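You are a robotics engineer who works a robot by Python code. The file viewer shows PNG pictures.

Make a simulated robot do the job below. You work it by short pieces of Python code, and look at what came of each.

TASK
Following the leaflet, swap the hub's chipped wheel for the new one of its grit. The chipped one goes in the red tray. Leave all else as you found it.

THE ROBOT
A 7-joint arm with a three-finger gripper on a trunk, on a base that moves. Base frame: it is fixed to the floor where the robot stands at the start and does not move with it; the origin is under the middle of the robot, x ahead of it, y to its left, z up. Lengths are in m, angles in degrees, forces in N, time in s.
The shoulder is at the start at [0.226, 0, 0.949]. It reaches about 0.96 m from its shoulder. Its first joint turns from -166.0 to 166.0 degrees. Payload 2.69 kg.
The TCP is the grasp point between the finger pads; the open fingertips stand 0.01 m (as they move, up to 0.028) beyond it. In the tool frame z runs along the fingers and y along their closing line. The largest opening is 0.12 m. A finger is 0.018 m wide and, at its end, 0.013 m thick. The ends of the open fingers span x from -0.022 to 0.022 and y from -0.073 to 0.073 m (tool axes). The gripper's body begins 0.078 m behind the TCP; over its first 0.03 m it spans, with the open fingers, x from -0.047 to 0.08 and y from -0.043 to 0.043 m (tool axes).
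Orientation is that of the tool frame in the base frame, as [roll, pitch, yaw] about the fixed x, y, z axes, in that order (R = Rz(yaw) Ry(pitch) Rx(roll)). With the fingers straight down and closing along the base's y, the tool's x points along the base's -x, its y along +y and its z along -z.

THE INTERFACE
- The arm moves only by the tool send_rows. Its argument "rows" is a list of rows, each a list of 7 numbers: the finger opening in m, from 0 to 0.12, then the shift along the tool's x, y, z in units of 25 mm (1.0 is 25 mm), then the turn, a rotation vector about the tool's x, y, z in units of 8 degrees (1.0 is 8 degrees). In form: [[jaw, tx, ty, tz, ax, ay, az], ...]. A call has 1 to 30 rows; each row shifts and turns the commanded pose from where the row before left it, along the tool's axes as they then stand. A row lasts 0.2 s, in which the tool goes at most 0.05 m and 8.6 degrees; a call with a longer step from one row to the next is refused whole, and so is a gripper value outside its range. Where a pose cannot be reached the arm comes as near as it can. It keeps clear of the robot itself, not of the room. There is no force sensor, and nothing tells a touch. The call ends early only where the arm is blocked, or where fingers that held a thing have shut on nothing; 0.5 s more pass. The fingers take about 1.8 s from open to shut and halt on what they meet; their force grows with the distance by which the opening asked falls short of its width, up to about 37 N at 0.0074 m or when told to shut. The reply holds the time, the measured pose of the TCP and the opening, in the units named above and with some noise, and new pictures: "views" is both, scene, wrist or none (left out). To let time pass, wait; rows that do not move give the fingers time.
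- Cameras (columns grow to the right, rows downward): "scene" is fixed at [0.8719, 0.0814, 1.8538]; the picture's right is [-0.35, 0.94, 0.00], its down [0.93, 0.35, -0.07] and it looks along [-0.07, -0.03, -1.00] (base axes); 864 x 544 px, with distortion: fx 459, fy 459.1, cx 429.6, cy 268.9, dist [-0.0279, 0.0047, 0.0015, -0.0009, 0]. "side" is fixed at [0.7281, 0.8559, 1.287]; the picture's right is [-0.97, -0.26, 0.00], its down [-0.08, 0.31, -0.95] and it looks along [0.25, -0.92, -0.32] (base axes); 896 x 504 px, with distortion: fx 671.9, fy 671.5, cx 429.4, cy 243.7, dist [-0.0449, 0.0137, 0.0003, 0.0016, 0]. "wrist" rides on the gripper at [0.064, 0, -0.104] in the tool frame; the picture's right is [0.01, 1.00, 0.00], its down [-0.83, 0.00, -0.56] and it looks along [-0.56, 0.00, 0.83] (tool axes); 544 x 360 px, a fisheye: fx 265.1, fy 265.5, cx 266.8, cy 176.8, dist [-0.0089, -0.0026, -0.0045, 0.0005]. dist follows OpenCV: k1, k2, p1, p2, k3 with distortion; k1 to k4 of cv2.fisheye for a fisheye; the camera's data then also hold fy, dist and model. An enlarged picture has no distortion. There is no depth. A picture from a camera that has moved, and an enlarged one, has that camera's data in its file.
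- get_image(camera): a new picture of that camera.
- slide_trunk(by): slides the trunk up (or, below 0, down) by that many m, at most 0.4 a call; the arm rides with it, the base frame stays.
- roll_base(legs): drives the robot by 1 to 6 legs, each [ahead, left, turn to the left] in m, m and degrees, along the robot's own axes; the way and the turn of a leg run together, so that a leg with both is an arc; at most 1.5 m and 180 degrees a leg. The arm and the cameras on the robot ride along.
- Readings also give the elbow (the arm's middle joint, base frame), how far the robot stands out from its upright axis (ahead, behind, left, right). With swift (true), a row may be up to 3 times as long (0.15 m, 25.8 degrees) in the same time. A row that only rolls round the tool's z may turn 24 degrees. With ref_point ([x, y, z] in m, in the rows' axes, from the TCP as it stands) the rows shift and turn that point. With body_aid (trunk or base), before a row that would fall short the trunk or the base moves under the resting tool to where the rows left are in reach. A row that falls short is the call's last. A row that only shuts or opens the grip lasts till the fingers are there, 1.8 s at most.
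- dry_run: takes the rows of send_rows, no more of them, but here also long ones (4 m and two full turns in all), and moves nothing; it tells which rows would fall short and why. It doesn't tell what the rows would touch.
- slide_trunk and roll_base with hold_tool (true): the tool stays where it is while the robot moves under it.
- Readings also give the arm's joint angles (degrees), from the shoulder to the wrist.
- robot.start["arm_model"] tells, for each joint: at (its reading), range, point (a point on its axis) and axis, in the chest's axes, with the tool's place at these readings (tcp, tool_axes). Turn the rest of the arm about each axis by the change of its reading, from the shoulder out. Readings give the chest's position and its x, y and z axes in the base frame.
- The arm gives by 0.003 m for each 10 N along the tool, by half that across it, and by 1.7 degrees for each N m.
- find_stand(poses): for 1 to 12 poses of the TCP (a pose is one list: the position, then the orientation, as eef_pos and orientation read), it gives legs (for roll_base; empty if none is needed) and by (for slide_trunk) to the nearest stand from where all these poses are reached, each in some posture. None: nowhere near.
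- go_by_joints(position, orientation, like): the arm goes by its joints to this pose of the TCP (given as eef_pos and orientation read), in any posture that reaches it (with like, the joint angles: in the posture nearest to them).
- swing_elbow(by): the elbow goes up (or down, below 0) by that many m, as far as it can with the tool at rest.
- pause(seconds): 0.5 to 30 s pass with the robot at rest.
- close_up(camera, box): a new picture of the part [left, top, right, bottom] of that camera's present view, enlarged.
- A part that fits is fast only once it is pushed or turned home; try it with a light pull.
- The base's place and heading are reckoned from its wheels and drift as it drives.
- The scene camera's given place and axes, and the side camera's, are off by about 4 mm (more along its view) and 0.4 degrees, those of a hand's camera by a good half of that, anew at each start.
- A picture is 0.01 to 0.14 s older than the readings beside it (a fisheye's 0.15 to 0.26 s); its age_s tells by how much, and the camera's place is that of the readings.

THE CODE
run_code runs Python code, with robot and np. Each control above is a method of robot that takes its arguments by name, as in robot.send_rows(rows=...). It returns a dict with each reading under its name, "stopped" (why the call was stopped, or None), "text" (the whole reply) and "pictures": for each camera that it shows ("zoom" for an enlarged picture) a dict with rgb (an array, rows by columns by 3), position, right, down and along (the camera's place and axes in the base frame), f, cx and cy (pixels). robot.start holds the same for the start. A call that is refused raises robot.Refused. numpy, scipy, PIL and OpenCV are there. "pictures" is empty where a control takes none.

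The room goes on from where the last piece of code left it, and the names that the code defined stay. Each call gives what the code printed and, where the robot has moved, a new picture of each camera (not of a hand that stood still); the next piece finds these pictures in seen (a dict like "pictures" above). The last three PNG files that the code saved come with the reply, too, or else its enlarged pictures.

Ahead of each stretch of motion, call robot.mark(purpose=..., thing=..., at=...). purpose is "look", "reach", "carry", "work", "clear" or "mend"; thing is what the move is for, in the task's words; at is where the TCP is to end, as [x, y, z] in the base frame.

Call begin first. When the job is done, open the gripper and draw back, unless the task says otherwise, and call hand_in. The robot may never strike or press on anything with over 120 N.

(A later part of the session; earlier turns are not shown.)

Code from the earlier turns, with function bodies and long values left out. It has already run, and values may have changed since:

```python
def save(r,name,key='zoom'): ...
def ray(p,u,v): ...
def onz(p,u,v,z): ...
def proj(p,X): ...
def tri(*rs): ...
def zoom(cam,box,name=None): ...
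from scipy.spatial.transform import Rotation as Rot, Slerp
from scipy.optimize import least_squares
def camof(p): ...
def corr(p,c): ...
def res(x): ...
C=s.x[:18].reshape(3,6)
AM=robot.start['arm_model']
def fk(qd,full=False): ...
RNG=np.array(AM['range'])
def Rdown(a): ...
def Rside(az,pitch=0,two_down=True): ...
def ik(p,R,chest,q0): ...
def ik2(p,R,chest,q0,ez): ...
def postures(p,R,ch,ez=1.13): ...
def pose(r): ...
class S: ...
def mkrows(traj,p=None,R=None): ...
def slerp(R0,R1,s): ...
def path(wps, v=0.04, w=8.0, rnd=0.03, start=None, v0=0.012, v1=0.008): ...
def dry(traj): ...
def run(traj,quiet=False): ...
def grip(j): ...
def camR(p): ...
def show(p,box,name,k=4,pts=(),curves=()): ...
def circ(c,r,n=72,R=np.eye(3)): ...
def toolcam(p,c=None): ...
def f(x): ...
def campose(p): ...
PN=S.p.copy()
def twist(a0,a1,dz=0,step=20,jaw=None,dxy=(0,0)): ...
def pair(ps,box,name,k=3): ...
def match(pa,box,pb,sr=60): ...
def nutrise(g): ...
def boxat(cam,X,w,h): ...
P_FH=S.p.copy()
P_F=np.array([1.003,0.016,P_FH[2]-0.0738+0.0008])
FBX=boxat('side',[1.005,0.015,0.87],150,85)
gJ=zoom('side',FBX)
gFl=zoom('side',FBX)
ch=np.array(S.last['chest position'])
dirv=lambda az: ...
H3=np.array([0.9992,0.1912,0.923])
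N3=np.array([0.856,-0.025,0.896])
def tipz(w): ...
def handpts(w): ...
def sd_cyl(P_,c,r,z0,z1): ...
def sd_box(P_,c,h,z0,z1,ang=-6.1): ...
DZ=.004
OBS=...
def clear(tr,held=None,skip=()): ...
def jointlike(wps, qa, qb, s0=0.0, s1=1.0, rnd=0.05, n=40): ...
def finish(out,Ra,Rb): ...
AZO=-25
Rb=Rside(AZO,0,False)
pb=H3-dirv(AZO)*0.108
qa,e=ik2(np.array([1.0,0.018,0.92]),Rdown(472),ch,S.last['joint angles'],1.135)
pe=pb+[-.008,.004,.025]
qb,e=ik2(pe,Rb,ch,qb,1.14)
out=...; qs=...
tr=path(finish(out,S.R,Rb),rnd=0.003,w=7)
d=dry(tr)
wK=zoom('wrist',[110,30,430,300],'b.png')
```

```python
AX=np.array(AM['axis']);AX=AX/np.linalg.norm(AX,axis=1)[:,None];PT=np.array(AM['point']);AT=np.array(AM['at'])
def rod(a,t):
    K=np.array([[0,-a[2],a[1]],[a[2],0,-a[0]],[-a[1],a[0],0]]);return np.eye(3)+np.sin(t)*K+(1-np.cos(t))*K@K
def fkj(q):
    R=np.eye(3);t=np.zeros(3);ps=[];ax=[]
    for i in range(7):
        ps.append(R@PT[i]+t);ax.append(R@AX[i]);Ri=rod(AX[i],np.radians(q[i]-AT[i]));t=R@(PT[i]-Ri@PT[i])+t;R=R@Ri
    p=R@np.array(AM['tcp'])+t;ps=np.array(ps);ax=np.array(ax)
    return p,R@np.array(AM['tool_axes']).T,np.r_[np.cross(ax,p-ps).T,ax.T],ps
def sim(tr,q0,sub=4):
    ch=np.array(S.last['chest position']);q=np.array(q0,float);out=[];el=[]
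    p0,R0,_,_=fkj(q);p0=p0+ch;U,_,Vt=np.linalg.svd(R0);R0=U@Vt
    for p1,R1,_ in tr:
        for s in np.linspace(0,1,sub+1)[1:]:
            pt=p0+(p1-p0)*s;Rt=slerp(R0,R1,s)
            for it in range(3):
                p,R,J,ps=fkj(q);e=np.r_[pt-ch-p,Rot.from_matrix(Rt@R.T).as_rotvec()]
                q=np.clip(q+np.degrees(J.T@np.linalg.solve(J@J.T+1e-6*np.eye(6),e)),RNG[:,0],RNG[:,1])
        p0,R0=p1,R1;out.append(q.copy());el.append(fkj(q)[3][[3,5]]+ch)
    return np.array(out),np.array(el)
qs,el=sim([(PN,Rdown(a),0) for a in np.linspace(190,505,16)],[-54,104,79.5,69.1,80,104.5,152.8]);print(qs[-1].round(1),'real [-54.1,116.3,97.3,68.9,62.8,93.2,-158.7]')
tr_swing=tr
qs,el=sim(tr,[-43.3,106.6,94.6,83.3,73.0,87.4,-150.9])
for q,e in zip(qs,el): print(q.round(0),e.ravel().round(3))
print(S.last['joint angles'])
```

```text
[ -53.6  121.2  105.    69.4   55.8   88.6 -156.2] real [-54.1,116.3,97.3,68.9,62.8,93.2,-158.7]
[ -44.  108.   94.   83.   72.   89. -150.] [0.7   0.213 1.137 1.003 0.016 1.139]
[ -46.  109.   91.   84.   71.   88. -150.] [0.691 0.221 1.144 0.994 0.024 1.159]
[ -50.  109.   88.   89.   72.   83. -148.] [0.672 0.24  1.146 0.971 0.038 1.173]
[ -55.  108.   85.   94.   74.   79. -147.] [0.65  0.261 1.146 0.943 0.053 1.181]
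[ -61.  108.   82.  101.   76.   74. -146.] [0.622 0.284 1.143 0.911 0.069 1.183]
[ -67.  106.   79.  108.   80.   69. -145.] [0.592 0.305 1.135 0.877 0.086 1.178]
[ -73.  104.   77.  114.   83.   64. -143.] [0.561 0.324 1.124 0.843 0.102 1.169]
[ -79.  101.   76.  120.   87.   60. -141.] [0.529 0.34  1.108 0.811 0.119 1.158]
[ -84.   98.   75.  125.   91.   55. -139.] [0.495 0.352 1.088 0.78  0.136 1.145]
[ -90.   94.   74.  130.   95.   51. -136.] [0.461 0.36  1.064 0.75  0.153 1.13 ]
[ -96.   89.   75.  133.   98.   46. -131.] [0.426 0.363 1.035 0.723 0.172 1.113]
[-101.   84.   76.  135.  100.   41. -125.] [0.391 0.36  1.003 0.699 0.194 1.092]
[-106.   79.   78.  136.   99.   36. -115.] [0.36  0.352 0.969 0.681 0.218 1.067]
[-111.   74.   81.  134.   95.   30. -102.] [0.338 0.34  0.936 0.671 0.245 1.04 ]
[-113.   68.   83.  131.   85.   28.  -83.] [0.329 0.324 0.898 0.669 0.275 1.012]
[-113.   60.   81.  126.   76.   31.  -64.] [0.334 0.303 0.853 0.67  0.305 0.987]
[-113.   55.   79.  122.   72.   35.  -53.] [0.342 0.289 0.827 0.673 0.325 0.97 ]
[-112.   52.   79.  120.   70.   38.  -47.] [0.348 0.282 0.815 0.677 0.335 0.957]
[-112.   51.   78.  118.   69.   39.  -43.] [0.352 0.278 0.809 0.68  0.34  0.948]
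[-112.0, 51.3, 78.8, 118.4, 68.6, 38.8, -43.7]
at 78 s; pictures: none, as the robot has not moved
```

```python
def swing(q0,dz):
    q=np.array(q0,float);p0,R0,_,ps=fkj(q);z0=ps[3][2]
    for it in range(3000):
        p,R,J,ps=fkj(q)
        if abs(ps[3][2]-z0)>=abs(dz): break
        n=np.linalg.svd(J)[2][-1]
        if (fkj(q+n*.1)[3][3][2]-ps[3][2])*dz<0: n=-n
        e=np.r_[p0-p,Rot.from_matrix(R0@R.T).as_rotvec()];q=q+n*.7+np.degrees(np.linalg.pinv(J)@e)
    return q
TC=np.array([1.079,-0.638,0.852]);AZT=-50.7
OBS['tray']=lambda P_:sd_box(P_,TC[:2],[.1,.1],0,.884)
def armclear(el):
    sh=np.array(S.last['chest position'])+[.1,0,0];best=(9,)
    for i,(e,w) in enumerate(el):
        Q=np.r_[np.linspace(sh,e,12),np.linspace(e,w,20)]
        for k,f in OBS.items():
            d=f(Q).min()
            if d<best[0]: best=(round(float(d),3),k,i)
    return best
def rep(nm,tr,q):
    qs,el=sim(tr,q,2);marg=np.minimum(qs-RNG[:,0],RNG[:,1]-qs).min(0)
    print('  ',nm,len(tr),qs[-1].round(0),'elbow',el[-1,0].round(2),'arm axis clear',armclear(el),'limit',marg.min().round(0),marg.argmin()+1,'maxstep',np.abs(np.diff(np.r_[[q],qs],axis=0)).max().round(0),'min|j6|',np.abs(qs[:,5]).min().round(0));return qs[-1]
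def traypose(pitch,off=0.028,lift=0,az=AZT):
    R=Rside(az,pitch,False);far=TC+dirv(az)*(off+0.0625)+[0,0,lift]
    return far-R@np.array([0,-.01,.1255]),R
pg=H3-dirv(AZO)*0.063
def chain(q,AZN=-55,AZH=-30):
    st=(S.p,S.R,.04)
    t=path([(pb,),(pg,)],start=st);q=rep('old',t,q)
    pt,Rt=traypose(25)
    t=path([(pg+[0,0,.085],),([.85,.12,1.02],Rside(-40,5,False)),([.88,-.32,1.02],Rside(-50,15,False)),(pt+[0,0,.07],Rt),(pt,)],start=t[-1],rnd=[.02,.1,.15,.05]);q=rep('tray',t,q)
    t=path([(pt+[0,0,-.005]-dirv(AZT)*.01,Rside(AZT,48,False))],start=t[-1]);q=rep('rel',t,q)
    pn_=N3-dirv(AZN)*.063
    t=path([(t[-1][0]+[-.04,.05,.09],),([.80,-.1,1.0],Rside(AZN,20,False)),(pn_-dirv(AZN)*.055+[0,0,.07],Rside(AZN,8,False)),(pn_-dirv(AZN)*.05,),(pn_,)],start=t[-1],rnd=[.05,.1,.04,.02]);q=rep('new',t,q)
    ph=H3-dirv(AZH)*.063
    t=path([(pn_+[0,0,.1],Rside(AZN,0,False)),(ph+[0,0,.075],Rside(AZH,0,False)),(ph,)],start=t[-1]);q=rep('hub',t,q)
    t=path([(ph-dirv(AZH)*.05,),(ph-dirv(AZH)*.055+[0,0,.07],slerp(Rside(AZH,0,False),Rdown(472),.15)),(P_F+[-.03,0,.09],Rdown(472)),(P_F,)],start=t[-1]);q=rep('flange',t,q)
    t=path([(P_F+[0,0,.11],),(P_FH+[0,0,.045],),(P_FH,)],start=t[-1]);q=rep('hub2',t,q)
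for dz in (.12,.2,.28,.36):
    q=swing(S.last['joint angles'],dz);print(dz,q.round(0));chain(q)
```

```text
0.12 [-114.   74.   94.  118.   27.   21.  -13.]
   old 5 [-106.   72.   95.  114.   29.   16.  -11.] elbow [0.37 0.34 0.91] arm axis clear (0.07, 'table', 2) limit 29.0 4 maxstep 3.0 min|j6| 16.0
   tray 30 [ 33. 114. 147.  52. -41.  -0. -29.] elbow [ 0.7  -0.2   1.15] arm axis clear (0.084, 'table', 0) limit 0.0 2 maxstep 21.0 min|j6| 0.0
   rel 3 [ 37. 102. 147.  20.  30.  44. -86.] elbow [ 0.7  -0.23  1.08] arm axis clear (0.178, 'white', 2) limit 0.0 3 maxstep 39.0 min|j6| 11.0
   new 26 [ -99.  106.  117.  133.  145.  -31. -131.] elbow [0.41 0.35 1.11] arm axis clear (0.079, 'table', 25) limit 0.0 2 maxstep 24.0 min|j6| 4.0
   hub 13 [ -99.   96.  111.  109.  136.  -29. -131.] elbow [0.41 0.36 1.06] arm axis clear (0.073, 'table', 12) limit 12.0 4 maxstep 4.0 min|j6| 29.0
   flange 19 [ -39.  123.  115.   83.   53.   73. -143.] elbow [0.69 0.17 1.21] arm axis clear (0.042, 'new', 14) limit 0.0 2 maxstep 113.0 min|j6| 11.0
   hub2 12 [ -54.  119.  105.   71.   57.   87. -124.] elbow [0.64 0.24 1.2 ] arm axis clear (0.087, 'leaflet', 0) limit 0.0 2 maxstep 5.0 min|j6| 74.0
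0.2 [-112.   88.  102.  118.  -19.   20.   28.]
   old 5 [-104.   83.  102.  114.  -18.   15.   30.] elbow [0.37 0.36 0.98] arm axis clear (0.073, 'table', 4) limit 30.0 4 maxstep 2.0 min|j6| 15.0
   tray 30 [ 19.  97. 109.  50. -67. -21.  44.] elbow [ 0.76 -0.15  1.06] arm axis clear (0.088, 'table', 0) limit 2.0 4 maxstep 13.0 min|j6| 1.0
   rel 3 [  35.   95.   99.   15. -101.  -51.   91.] elbow [ 0.7  -0.23  1.06] arm axis clear (0.151, 'white', 0) limit 13.0 4 maxstep 19.0 min|j6| 29.0
   new 26 [-98. 107. 117. 133. -37.  31.  50.] elbow [0.41 0.35 1.12] arm axis clear (0.079, 'table', 25) limit 0.0 4 maxstep 16.0 min|j6| 4.0
   hub 13 [-98.  97. 111. 109. -46.  30.  50.] elbow [0.41 0.36 1.06] arm axis clear (0.073, 'table', 12) limit 12.0 4 maxstep 4.0 min|j6| 30.0
   flange 19 [ -42.  115.  105.   83.   63.   79. -147.] elbow [0.69 0.2  1.18] arm axis clear (0.073, 'table', 0) limit 0.0 2 maxstep 36.0 min|j6| 12.0
   hub2 12 [ -55.  117.  101.   71.   61.   89. -125.] elbow [0.64 0.25 1.19] arm axis clear (0.087, 'leaflet', 0) limit 2.0 2 maxstep 4.0 min|j6| 81.0
0.28 [-108.  102.  111.  118.  -53.   29.   56.]
   old 5 [-101.   95.  110.  114.  -55.   23.   61.] elbow [0.39 0.36 1.05] arm axis clear (0.073, 'table', 4) limit 24.0 2 maxstep 2.0 min|j6| 23.0
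   tray 30 [ 18.  86.  84.  50. -54. -31.  57.] elbow [ 0.76 -0.14  1.01] arm axis clear (0.088, 'table', 0) limit 2.0 4 maxstep 15.0 min|j6| 1.0
   rel 3 [ 35.  92.  79.  15. -80. -54.  90.] elbow [ 0.7  -0.23  1.05] arm axis clear (0.121, 'white', 0) limit 13.0 4 maxstep 17.0 min|j6| 38.0
   new 26 [-113.   45.   91.  133. -110.  -56.  138.] elbow [0.36 0.25 0.78] arm axis clear (0.039, 'table', 25) limit 0.0 4 maxstep 16.0 min|j6| 41.0
   hub 13 [-100.   46.   73.  109. -110.  -44.  142.] elbow [0.41 0.27 0.79] arm axis clear (0.02, 'table', 12) limit 12.0 4 maxstep 5.0 min|j6| 43.0
   flange 19 [ -44.  108.   96.   83. -108.  -87.   30.] elbow [0.7  0.21 1.14] arm axis clear (0.024, 'table', 0) limit 9.0 2 maxstep 17.0 min|j6| 44.0
   hub2 12 [ -56.  110.   91.   71. -110.  -95.   52.] elbow [0.65 0.26 1.15] arm axis clear (0.087, 'leaflet', 0) limit 9.0 2 maxstep 4.0 min|j6| 88.0
0.36 [-100.  116.  123.  118.  -73.   43.   68.]
   old 5 [-93. 110. 122. 114. -77.  38.  74.] elbow [0.44 0.35 1.13] arm axis clear (0.073, 'table', 4) limit 10.0 2 maxstep 2.0 min|j6| 38.0
   tray 30 [  33.  114.  147.   52. -154.    0.   84.] elbow [ 0.7  -0.2   1.15] arm axis clear (0.05, 'white', 22) limit 0.0 2 maxstep 23.0 min|j6| 0.0
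   rel 3 [  38.  100.  142.   15. -146.  -46.   95.] elbow [ 0.7  -0.24  1.07] arm axis clear (0.168, 'white', 2) limit 0.0 3 maxstep 17.0 min|j6| 14.0
   new 26 [-99. 106. 117. 133. -35.  31.  49.] elbow [0.41 0.35 1.11] arm axis clear (0.079, 'table', 25) limit 0.0 2 maxstep 23.0 min|j6| 4.0
   hub 13 [-99.  96. 111. 109. -44.  29.  49.] elbow [0.41 0.36 1.06] arm axis clear (0.073, 'table', 12) limit 12.0 4 maxstep 4.0 min|j6| 29.0
   flange 19 [ -42.  115.  105.   83.   63.   79. -147.] elbow [0.69 0.2  1.18] arm axis clear (0.073, 'table', 0) limit 0.0 2 maxstep 36.0 min|j6| 12.0
   hub2 12 [ -55.  117.  101.   71.   61.   89. -125.] elbow [0.64 0.25 1.19] arm axis clear (0.087, 'leaflet', 0) limit 2.0 2 maxstep 4.0 min|j6| 81.0
at 78 s; pictures: none, as the robot has not moved
```

```python
import time
HELD=np.array([[.0625*np.cos(a),y,.063+.0625*np.sin(a)] for a in np.linspace(0,2*np.pi,20) for y in (-.01,.01)])
OFF=0.015
pt,Rt=traypose(25,OFF)
def thumbpose(r,h,pitch,w,az=AZT):
    R=Rside(az,pitch,False);return TC+dirv(az)*r+[0,0,h]-R@np.array([0,-w/2,tipz(w)]),R,w
def score(t,q):
    qs,el=sim(t,q,1);marg=np.minimum(qs-RNG[:,0],RNG[:,1]-qs).min();dq=np.abs(np.diff(np.r_[[q],qs],axis=0))
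    return dq.max()+0.05*dq.sum()+2*max(0,12-marg)+1000*max(0,0.072-armclear(el[::2])[0])+0.5*len(t),qs[-1]
def t_tray(x): return path([(pg+[0,0,.08],),([x[0],.06,1.01],Rside(x[1],x[2],False)),([x[3],-.3,1.0],Rside(x[4],x[5],False)),(pt+[0,0,.06],Rt),(pt,)],start=(pg,Rb,.02),rnd=[.02,.1,.15,.05])
rel=[thumbpose(OFF-.0625+.02,.012,40,.05),thumbpose(OFF-.0625-.006,.012,40,.05)]
AZN=-55;pn_=N3-dirv(AZN)*.063
def t_new(x): return path([(rel[1][0]+[-.02,.025,.08],),([x[0],-.3,.99],Rside(x[1],x[2],False)),([x[3],-.06,.99],Rside(x[4],x[5],False)),(pn_-dirv(AZN)*.055+[0,0,.075],Rside(AZN,9,False),.034),(pn_-dirv(AZN)*.05+[0,0,.012],Rside(AZN,8,False))],start=rel[1],rnd=[.05,.12,.1,.04])
rng=np.random.default_rng(0);t0=time.time();Q0={}
for dz in (.12,.16,.2,.28,.34):
    Q0[dz]=sim(path([(pb,),(pg,)]),swing(S.last['joint angles'],dz))[0][-1]
res_={dz:[] for dz in Q0}
while time.time()-t0<40:
    x=rng.uniform([.88,-60,0,.88,-75,0],[.94,-15,25,.96,-30,30]);t=t_tray(x)
    for dz,q in Q0.items():
        c,qe=score(t,q);res_[dz].append((c,x,qe))
for dz in Q0:
    res_[dz].sort(key=lambda a:a[0]);print(dz,len(res_[dz]))
    for c,x,qe in res_[dz][:3]:
        print(round(c),x.round(2));q=rep('tray',t_tray(x),Q0[dz]);rep('rel',path(rel,start=(pt,Rt,.02)),q)
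```

```text
0.12 113
72 [  0.92 -36.82  20.82   0.93 -63.81  28.03]
   tray 28 [ 30. 114. 147.  56. -36.  -4. -29.] elbow [ 0.71 -0.19  1.15] arm axis clear (0.084, 'table', 0) limit 0.0 2 maxstep 10.0 min|j6| 0.0
   rel 4 [  30.  115.  147.   53.   38.   19. -101.] elbow [ 0.71 -0.18  1.16] arm axis clear (0.201, 'white', 3) limit 0.0 3 maxstep 33.0 min|j6| 8.0
73 [  0.93 -38.57  21.59   0.94 -61.77  23.03]
   tray 28 [ 30. 114. 147.  56. -43.  -4. -21.] elbow [ 0.71 -0.18  1.15] arm axis clear (0.084, 'table', 0) limit 0.0 2 maxstep 10.0 min|j6| 0.0
   rel 4 [  30.  115.  147.   53.   37.   19. -101.] elbow [ 0.71 -0.18  1.16] arm axis clear (0.202, 'white', 3) limit 0.0 3 maxstep 36.0 min|j6| 8.0
73 [  0.92 -44.79   9.79   0.95 -64.78  18.7 ]
   tray 28 [ 30. 115. 147.  56. -30.  -3. -36.] elbow [ 0.71 -0.19  1.15] arm axis clear (0.084, 'table', 0) limit 0.0 2 maxstep 11.0 min|j6| 0.0
   rel 4 [  29.  115.  147.   52.   38.   19. -101.] elbow [ 0.71 -0.18  1.16] arm axis clear (0.2, 'white', 3) limit 0.0 3 maxstep 31.0 min|j6| 7.0
0.16 113
57 [  0.93 -48.88   3.53   0.93 -42.84   5.01]
   tray 28 [ 19. 103. 120.  55. -64. -17.  29.] elbow [ 0.75 -0.14  1.1 ] arm axis clear (0.087, 'table', 0) limit 12.0 4 maxstep 16.0 min|j6| 0.0
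   rel 4 [ 20. 105. 119.  52. -99. -31.  63.] elbow [ 0.75 -0.15  1.11] arm axis clear (0.159, 'white', 0) limit 19.0 2 maxstep 27.0 min|j6| 21.0
58 [  0.94 -42.55   4.12   0.95 -34.74   1.45]
   tray 28 [ 16.  99. 110.  55. -61. -22.  37.] elbow [ 0.76 -0.13  1.07] arm axis clear (0.087, 'table', 0) limit 11.0 4 maxstep 15.0 min|j6| 2.0
   rel 4 [ 18. 101. 109.  52. -90. -35.  62.] elbow [ 0.76 -0.14  1.09] arm axis clear (0.149, 'white', 0) limit 23.0 2 maxstep 20.0 min|j6| 26.0
62 [  0.93 -45.78  12.7    0.93 -42.49   4.42]
   tray 28 [ 20. 105. 125.  55. -65. -15.  26.] elbow [ 0.75 -0.15  1.11] arm axis clear (0.088, 'table', 0) limit 11.0 4 maxstep 17.0 min|j6| 3.0
   rel 4 [  21.  107.  123.   52. -104.  -29.   63.] elbow [ 0.74 -0.15  1.12] arm axis clear (0.163, 'white', 0) limit 17.0 2 maxstep 32.0 min|j6| 18.0
0.2 113
48 [  0.92 -42.5    3.38   0.94 -51.36   9.31]
   tray 28 [ 15.  96. 105.  55. -59. -24.  40.] elbow [ 0.76 -0.13  1.06] arm axis clear (0.087, 'table', 0) limit 13.0 4 maxstep 12.0 min|j6| 3.0
   rel 4 [ 17.  99. 104.  52. -85. -37.  62.] elbow [ 0.76 -0.14  1.08] arm axis clear (0.144, 'white', 0) limit 25.0 2 maxstep 18.0 min|j6| 28.0
48 [  0.92 -45.24   4.39   0.93 -58.67   9.9 ]
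   tray 28 [ 17. 100. 113.  55. -62. -20.  34.] elbow [ 0.76 -0.13  1.08] arm axis clear (0.088, 'table', 0) limit 16.0 4 maxstep 12.0 min|j6| 0.0
   rel 4 [ 18. 103. 113.  52. -93. -34.  62.] elbow [ 0.75 -0.14  1.1 ] arm axis clear (0.153, 'white', 0) limit 21.0 2 maxstep 22.0 min|j6| 24.0
49 [  0.94 -41.23   9.65   0.93 -45.11  19.81]
   tray 28 [ 17.  99. 112.  55. -62. -21.  36.] elbow [ 0.76 -0.13  1.08] arm axis clear (0.088, 'table', 0) limit 12.0 4 maxstep 11.0 min|j6| 0.0
   rel 4 [ 18. 102. 111.  52. -91. -34.  62.] elbow [ 0.75 -0.14  1.09] arm axis clear (0.151, 'white', 0) limit 22.0 2 maxstep 21.0 min|j6| 25.0
0.28 113
44 [  0.89 -42.54   1.57   0.94 -71.05  11.85]
   tray 28 [ 14.  90.  93.  55. -54. -29.  48.] elbow [ 0.77 -0.12  1.03] arm axis clear (0.088, 'table', 0) limit 15.0 4 maxstep 11.0 min|j6| 2.0
   rel 4 [ 16.  94.  93.  52. -75. -43.  64.] elbow [ 0.76 -0.13  1.05] arm axis clear (0.131, 'white', 0) limit 30.0 2 maxstep 14.0 min|j6| 34.0
45 [  0.91 -39.1    5.56   0.94 -69.73   7.42]
   tray 28 [ 14.  87.  88.  55. -52. -31.  51.] elbow [ 0.77 -0.12  1.01] arm axis clear (0.088, 'table', 0) limit 15.0 4 maxstep 11.0 min|j6| 0.0
   rel 4 [ 16.  91.  88.  52. -70. -45.  65.] elbow [ 0.76 -0.13  1.04] arm axis clear (0.122, 'white', 0) limit 33.0 2 maxstep 12.0 min|j6| 36.0
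46 [  0.88 -43.57   1.97   0.93 -62.68  21.08]
   tray 28 [ 15.  91.  94.  55. -55. -29.  47.] elbow [ 0.77 -0.12  1.03] arm axis clear (0.088, 'table', 0) limit 12.0 4 maxstep 11.0 min|j6| 1.0
   rel 4 [ 16.  94.  94.  52. -76. -42.  63.] elbow [ 0.76 -0.13  1.05] arm axis clear (0.132, 'white', 0) limit 30.0 2 maxstep 14.0 min|j6| 33.0
0.34 113
71 [  0.92 -36.82  20.82   0.93 -63.81  28.03]
   tray 28 [ 17. 101. 116.  55. -63. -19.  33.] elbow [ 0.76 -0.14  1.08] arm axis clear (0.088, 'table', 0) limit 0.0 2 maxstep 10.0 min|j6| 0.0
   rel 4 [ 19. 104. 115.  52. -95. -33.  62.] elbow [ 0.75 -0.14  1.1 ] arm axis clear (0.155, 'white', 0) limit 20.0 2 maxstep 24.0 min|j6| 23.0
71 [  0.93 -38.57  21.59   0.94 -61.77  23.03]
   tray 28 [ 17.  99. 111.  55. -61. -21.  36.] elbow [ 0.76 -0.13  1.08] arm axis clear (0.087, 'table', 0) limit 0.0 2 maxstep 11.0 min|j6| 0.0
   rel 4 [ 18. 102. 111.  52. -91. -34.  62.] elbow [ 0.75 -0.14  1.09] arm axis clear (0.151, 'white', 0) limit 22.0 2 maxstep 21.0 min|j6| 25.0
72 [  0.89 -59.78   8.07   0.96 -63.09  24.92]
   tray 28 [ 17. 100. 114.  55. -62. -20.  34.] elbow [ 0.76 -0.13  1.08] arm axis clear (0.088, 'table', 0) limit 0.0 2 maxstep 10.0 min|j6| 1.0
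   rel 4 [ 18. 103. 113.  52. -93. -33.  62.] elbow [ 0.75 -0.14  1.1 ] arm axis clear (0.153, 'white', 0) limit 21.0 2 maxstep 23.0 min|j6| 24.0
at 78 s; pictures: none, as the robot has not moved
```

```python
robot.mark(purpose='reach',thing="the chipped wheel",at=pg.tolist())
r=robot.swing_elbow(by=0.24);S.last=r;print(r['text'])
wK=zoom('wrist',[150,10,400,230]);print(campose(wK),S.p)
q=toolcam(wK);Rw=np.array([[1,0,0],[0,0,1],[0,1,0.]]).T
ct=S.R.T@(H3-S.p);print(ct)
show(wK,(60,0,400,420),'a.png',3,curves=[proj(q,circ(ct+[0,y,0],r,R=Rw)) for y,r in [(.01,.0625),(-.01,.0625),(.0395,.0068),(-.015,.029)]])
HSB=[415,305,555,425]
sK=zoom('scene',HSB);qs_=corr(sK,C[0])
DS=np.array([1.0014,0.1891,0.919])-H3
pts=[proj(qs_,S.p+DS+S.R@[x,.0207+.007,.0273]) for x in (-.022,-.004,.004,.022)]
show(sK,(0,0,864,544),'b.png',2,pts=pts)
```

```text
time_s: 80.9
eef_pos: [0.8933, 0.2395, 0.9468]
orientation: [90.2, 0.1, 65.0]
opening: 0.0414
joint angles: [-110.3, 94.8, 105.7, 118.5, -38.2, 23.2, 43.9]
elbow: [0.3323, 0.3526, 1.0517]
trunk travel left (down, up): [-0.606, 0.007]
robot x, y, heading: [0.2011, -0.0024, 0.2]
stands out: [0.728, 0.306, 0.422, 0.306]
chest position: [0.3269, 0.0017, 1.0297]
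chest axes: [[1.0, 0.0036, 0.0], [-0.0036, 1.0, -0.0001], [0.0, 0.0001, 1.0]]
(array([0.8925, 0.2378, 0.9461]), array([[ 0.4227,  0.0037,  0.9063],
       [ 0.9063,  0.0022, -0.4227],
       [-0.0035,  1.    , -0.0025]])) [0.8933 0.2408 0.948 ]
[-0.0002 -0.025   0.1169]
at 81 s; pictures: scene, wrist, side, a.png, b.png
```

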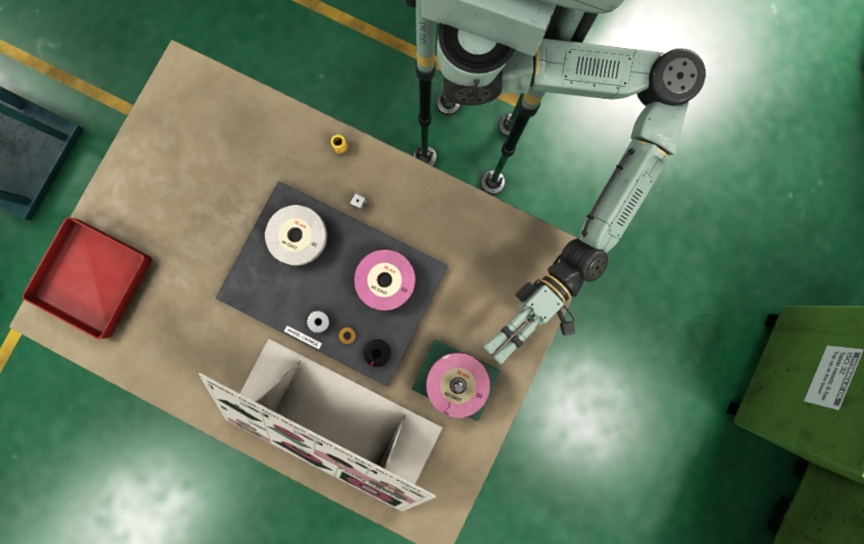

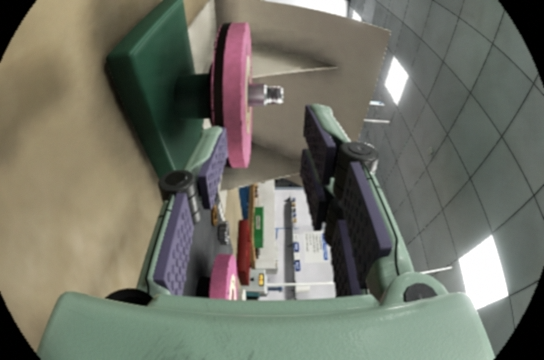

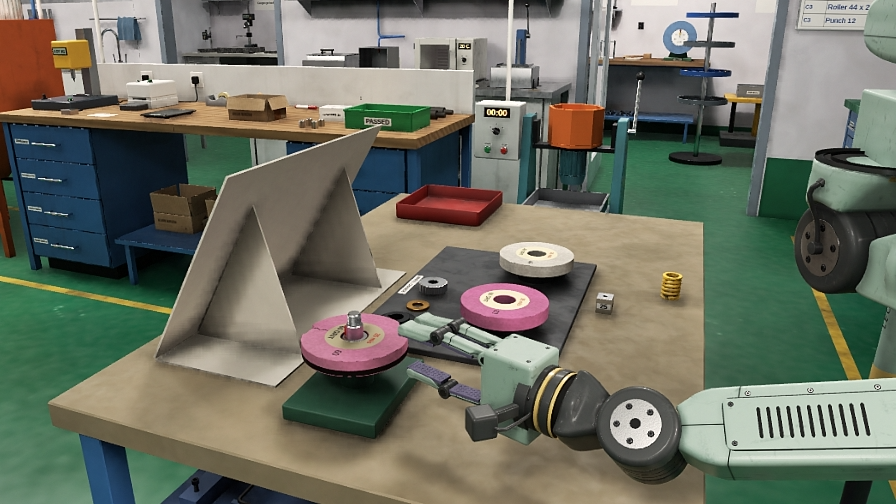

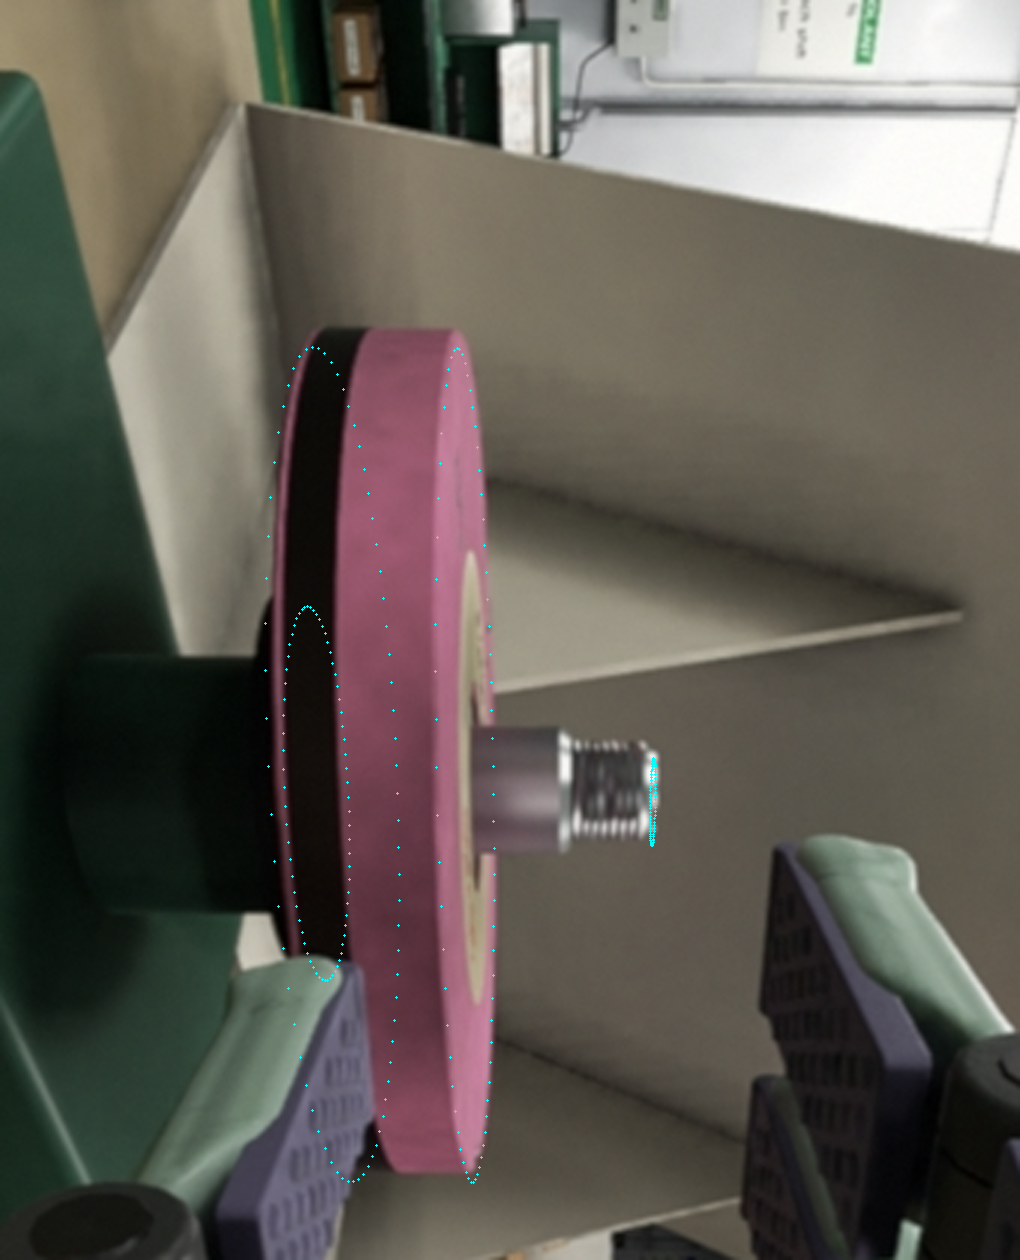

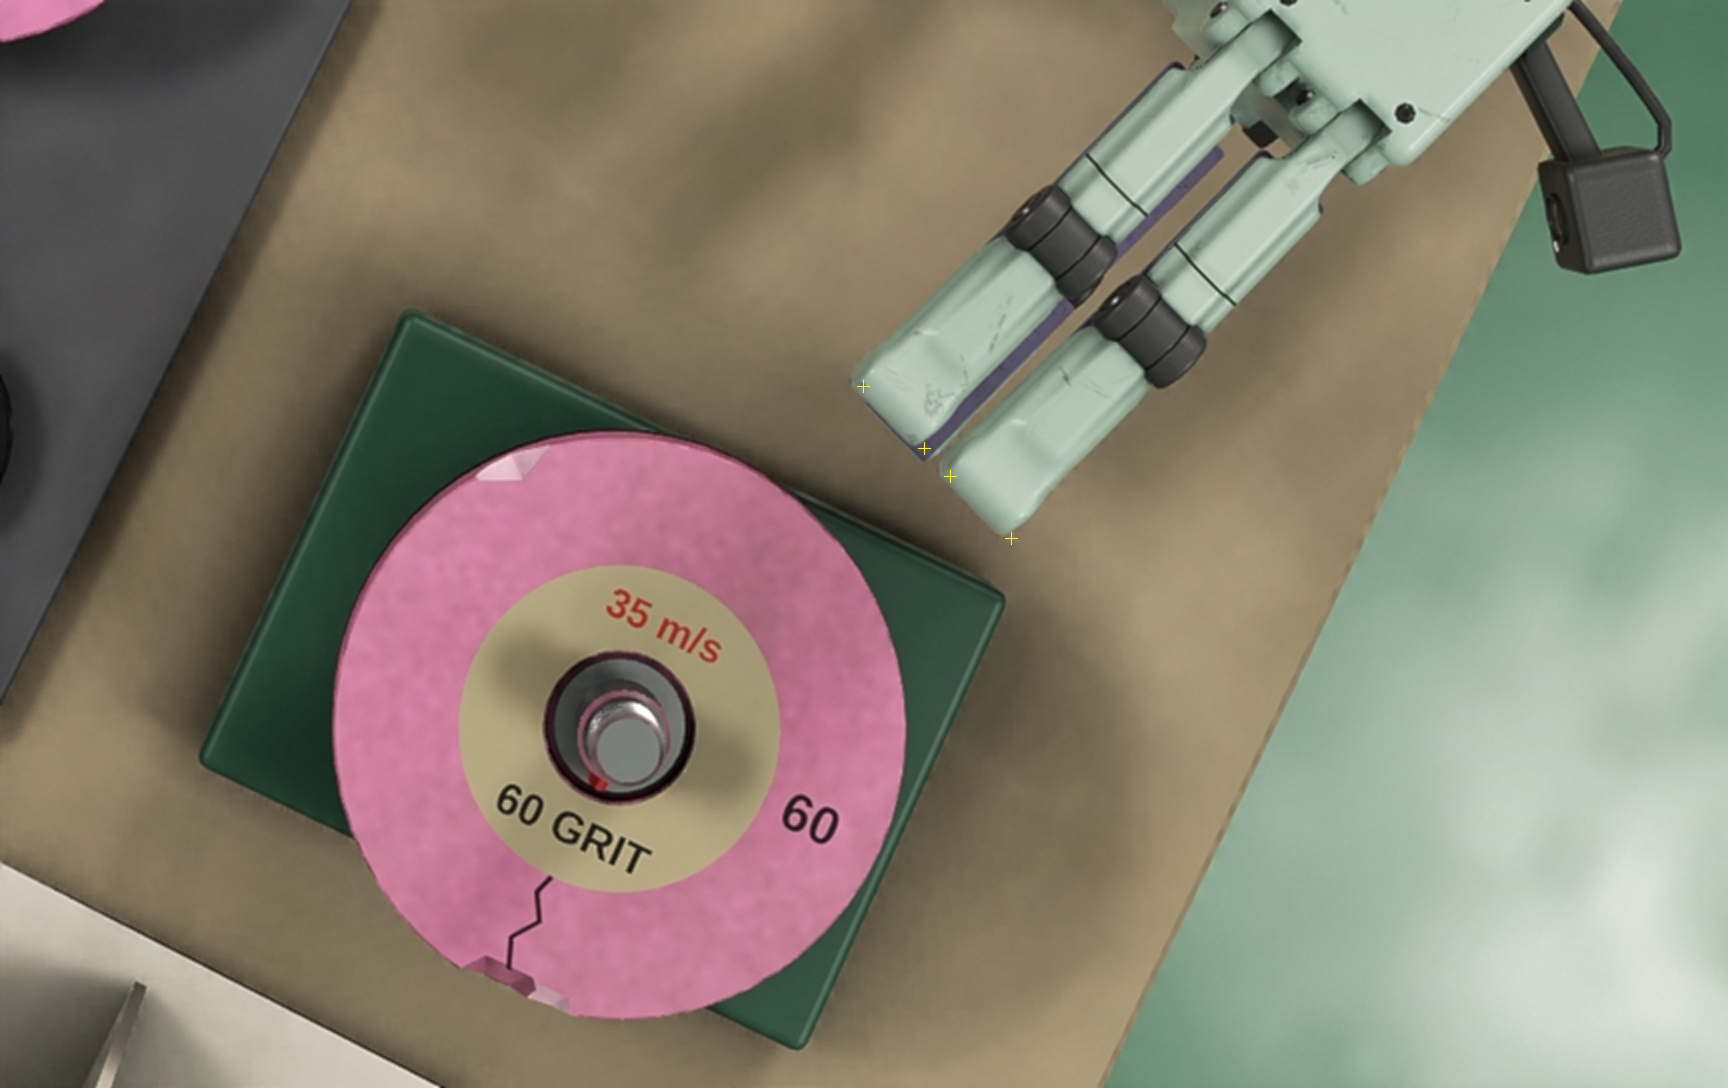

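```python
H3=H3+Rb@[.0018,.0004,0]
pg=H3-dirv(AZO)*0.0625;pb=H3-dirv(AZO)*0.106
tr=path([(pb,),(pg,)],v=0.015,rnd=0.012,v1=0.005);rep('in',tr,S.last['joint angles']);print(clear(tr))
run(tr)
def wheelview(ct,name,box=[150,20,400,240]):
    w=zoom('wrist',box);q=toolcam(w);Rw=np.array([[1,0,0],[0,0,1],[0,1,0.]]).T
    show(w,(100,20,400,520),name,2,curves=[proj(q,circ(np.array(ct)+[0,y,0],r,R=Rw)) for y,r in [(.01,.0625),(-.01,.0625)]]);return w
wL=wheelview([0,0,.0625],'a.png');print(campose(wL))
gL=zoom('side',[270,270,560,450],'b.png')
```

```text
in 6 [-103.   88.  105.  114.  -38.   18.   47.] elbow [0.38 0.36 1.01] arm axis clear (0.073, 'table', 2) limit 30.0 4 maxstep 2.0 min|j6| 18.0
{'table': (0.016, 2), 'old': (0.01, 5), 'spindle': (0.023, 5), 'seat': (0.006, 5), 'plate': (0.015, 5)}
t 82.5 pos [0.9445 0.2185 0.9222] err mm [ 1.2 -0.7 -1.2] deg [-0.01  0.22 -0.  ] open 0.0414 q [-102.1, 88.7, 105.6, 113.8, -38.8, 18.3, 47.9] elbow [0.3853, 0.3589, 1.0118] chest z 1.0304
(array([0.9444, 0.2176, 0.9206]), array([[ 0.4244,  0.0039,  0.9055],
       [ 0.9055,  0.0006, -0.4244],
       [-0.0022,  1.    , -0.0033]]))
at 82 s; pictures: scene, wrist, side, a.png, b.png
```

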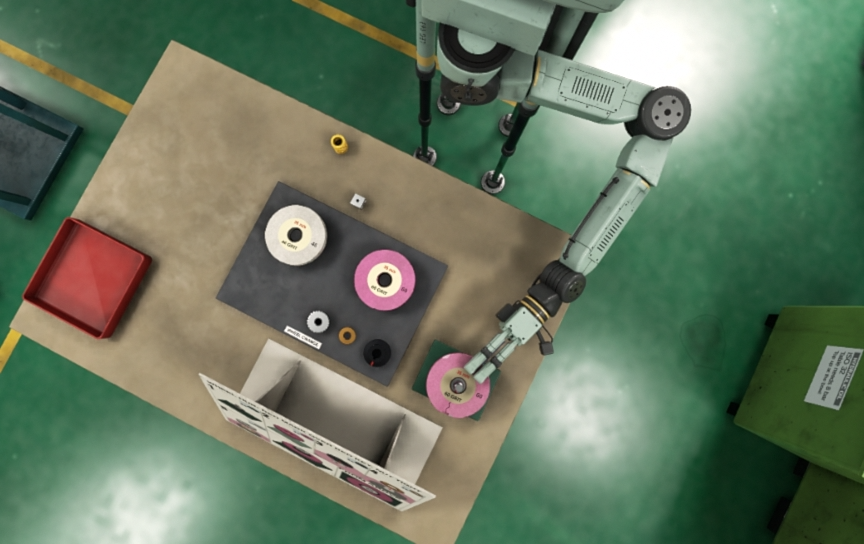

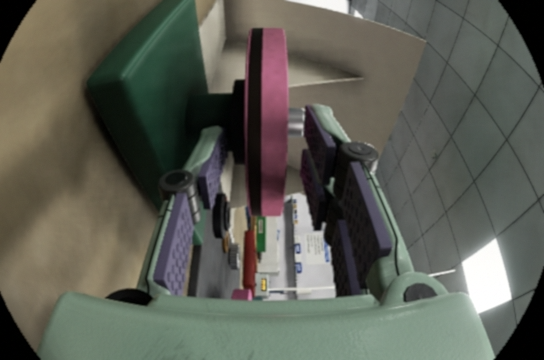

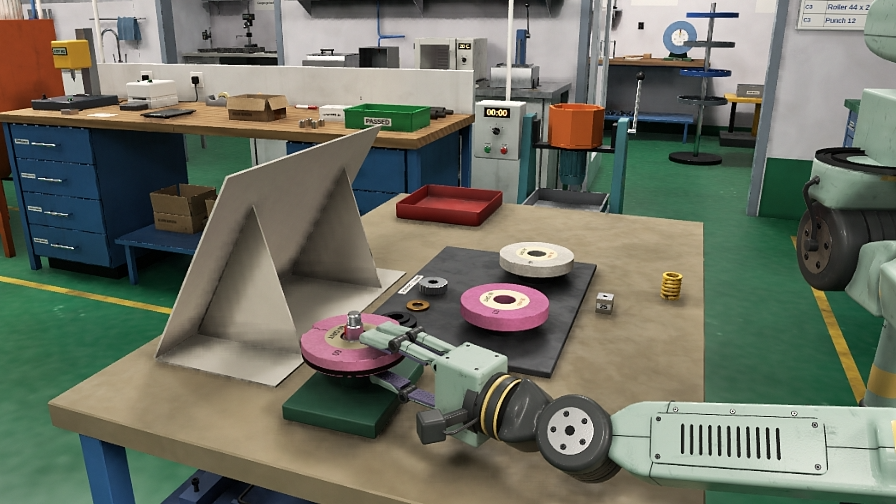

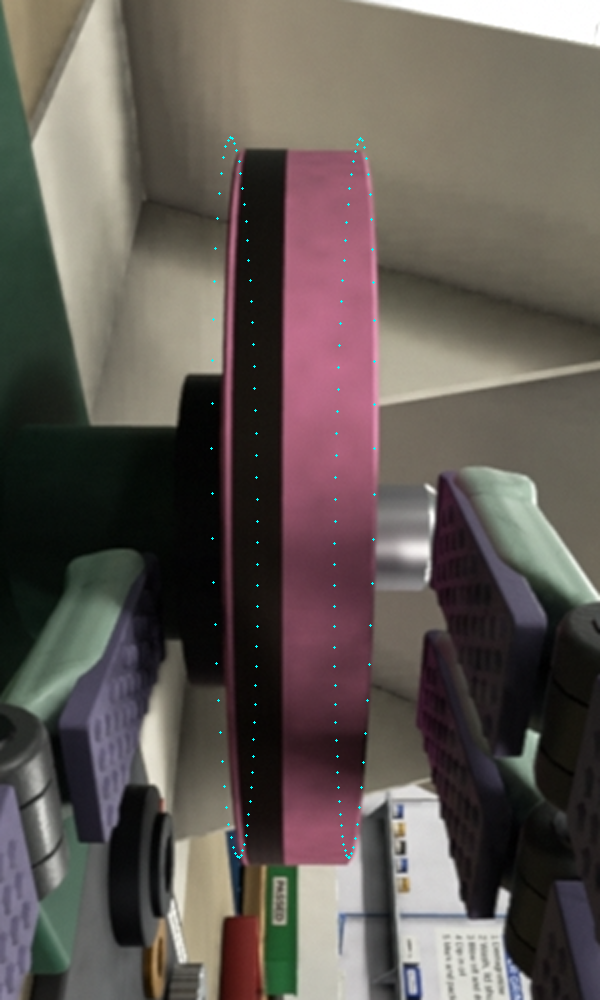

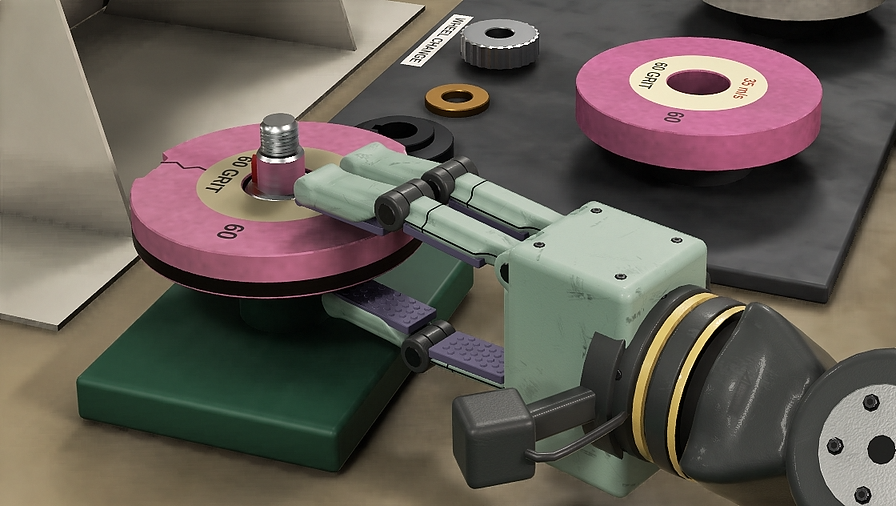

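```python
H3=H3+[0,0,.001]
def wpose(c,az,pitch=0,d=0.0625,R=None):
    R=Rside(az,pitch,False) if R is None else R;return (np.array(c)-R[:,2]*d,R)
p,R=wpose(H3,AZO,-0.2)
run([(p,R,0.03),(p,R,0.0)])
wM=wheelview([0,0,.0625],'a.png');print(campose(wM))
robot.mark(purpose='carry',thing="the chipped wheel",at=pt.tolist())
run(path([wpose(H3+[0,0,.003],AZO,-0.8),wpose(H3+[0,0,.010],AZO,-0.9)],v=0.003,rnd=.001))
wN=wheelview([0,0,.0625],'b.png');print(campose(wN))
gL=zoom('side',[270,270,560,450],'c.png')
```

```text
t 83.5 pos [0.9462 0.2187 0.9235] err mm [ 2.9 -0.5 -0.7] deg [0.22 0.23 0.  ] open 0.0201 q [-102.2, 88.5, 105.4, 113.8, -38.7, 18.2, 48.1] elbow [0.3835, 0.3608, 1.0107] chest z 1.0303
(array([0.9442, 0.2181, 0.9225]), array([[ 0.4226, -0.0001,  0.9063],
       [ 0.9063,  0.0009, -0.4226],
       [-0.0007,  1.    ,  0.0005]]))
t 84.6 pos [0.9455 0.2191 0.9312] err mm [ 2.2 -0.1 -2.2] deg [0.47 0.77 0.  ] open 0.0201 q [-102.3, 89.3, 104.7, 114.1, -39.0, 18.1, 47.3] elbow [0.3832, 0.3599, 1.0136] chest z 1.0303
(array([0.9454, 0.2189, 0.9311]), array([[ 0.4219, -0.0021,  0.9066],
       [ 0.9066,  0.001 , -0.4219],
       [ 0.    ,  1.    ,  0.0023]]))
at 85 s; pictures: scene, wrist, side, a.png, b.png, c.png
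```

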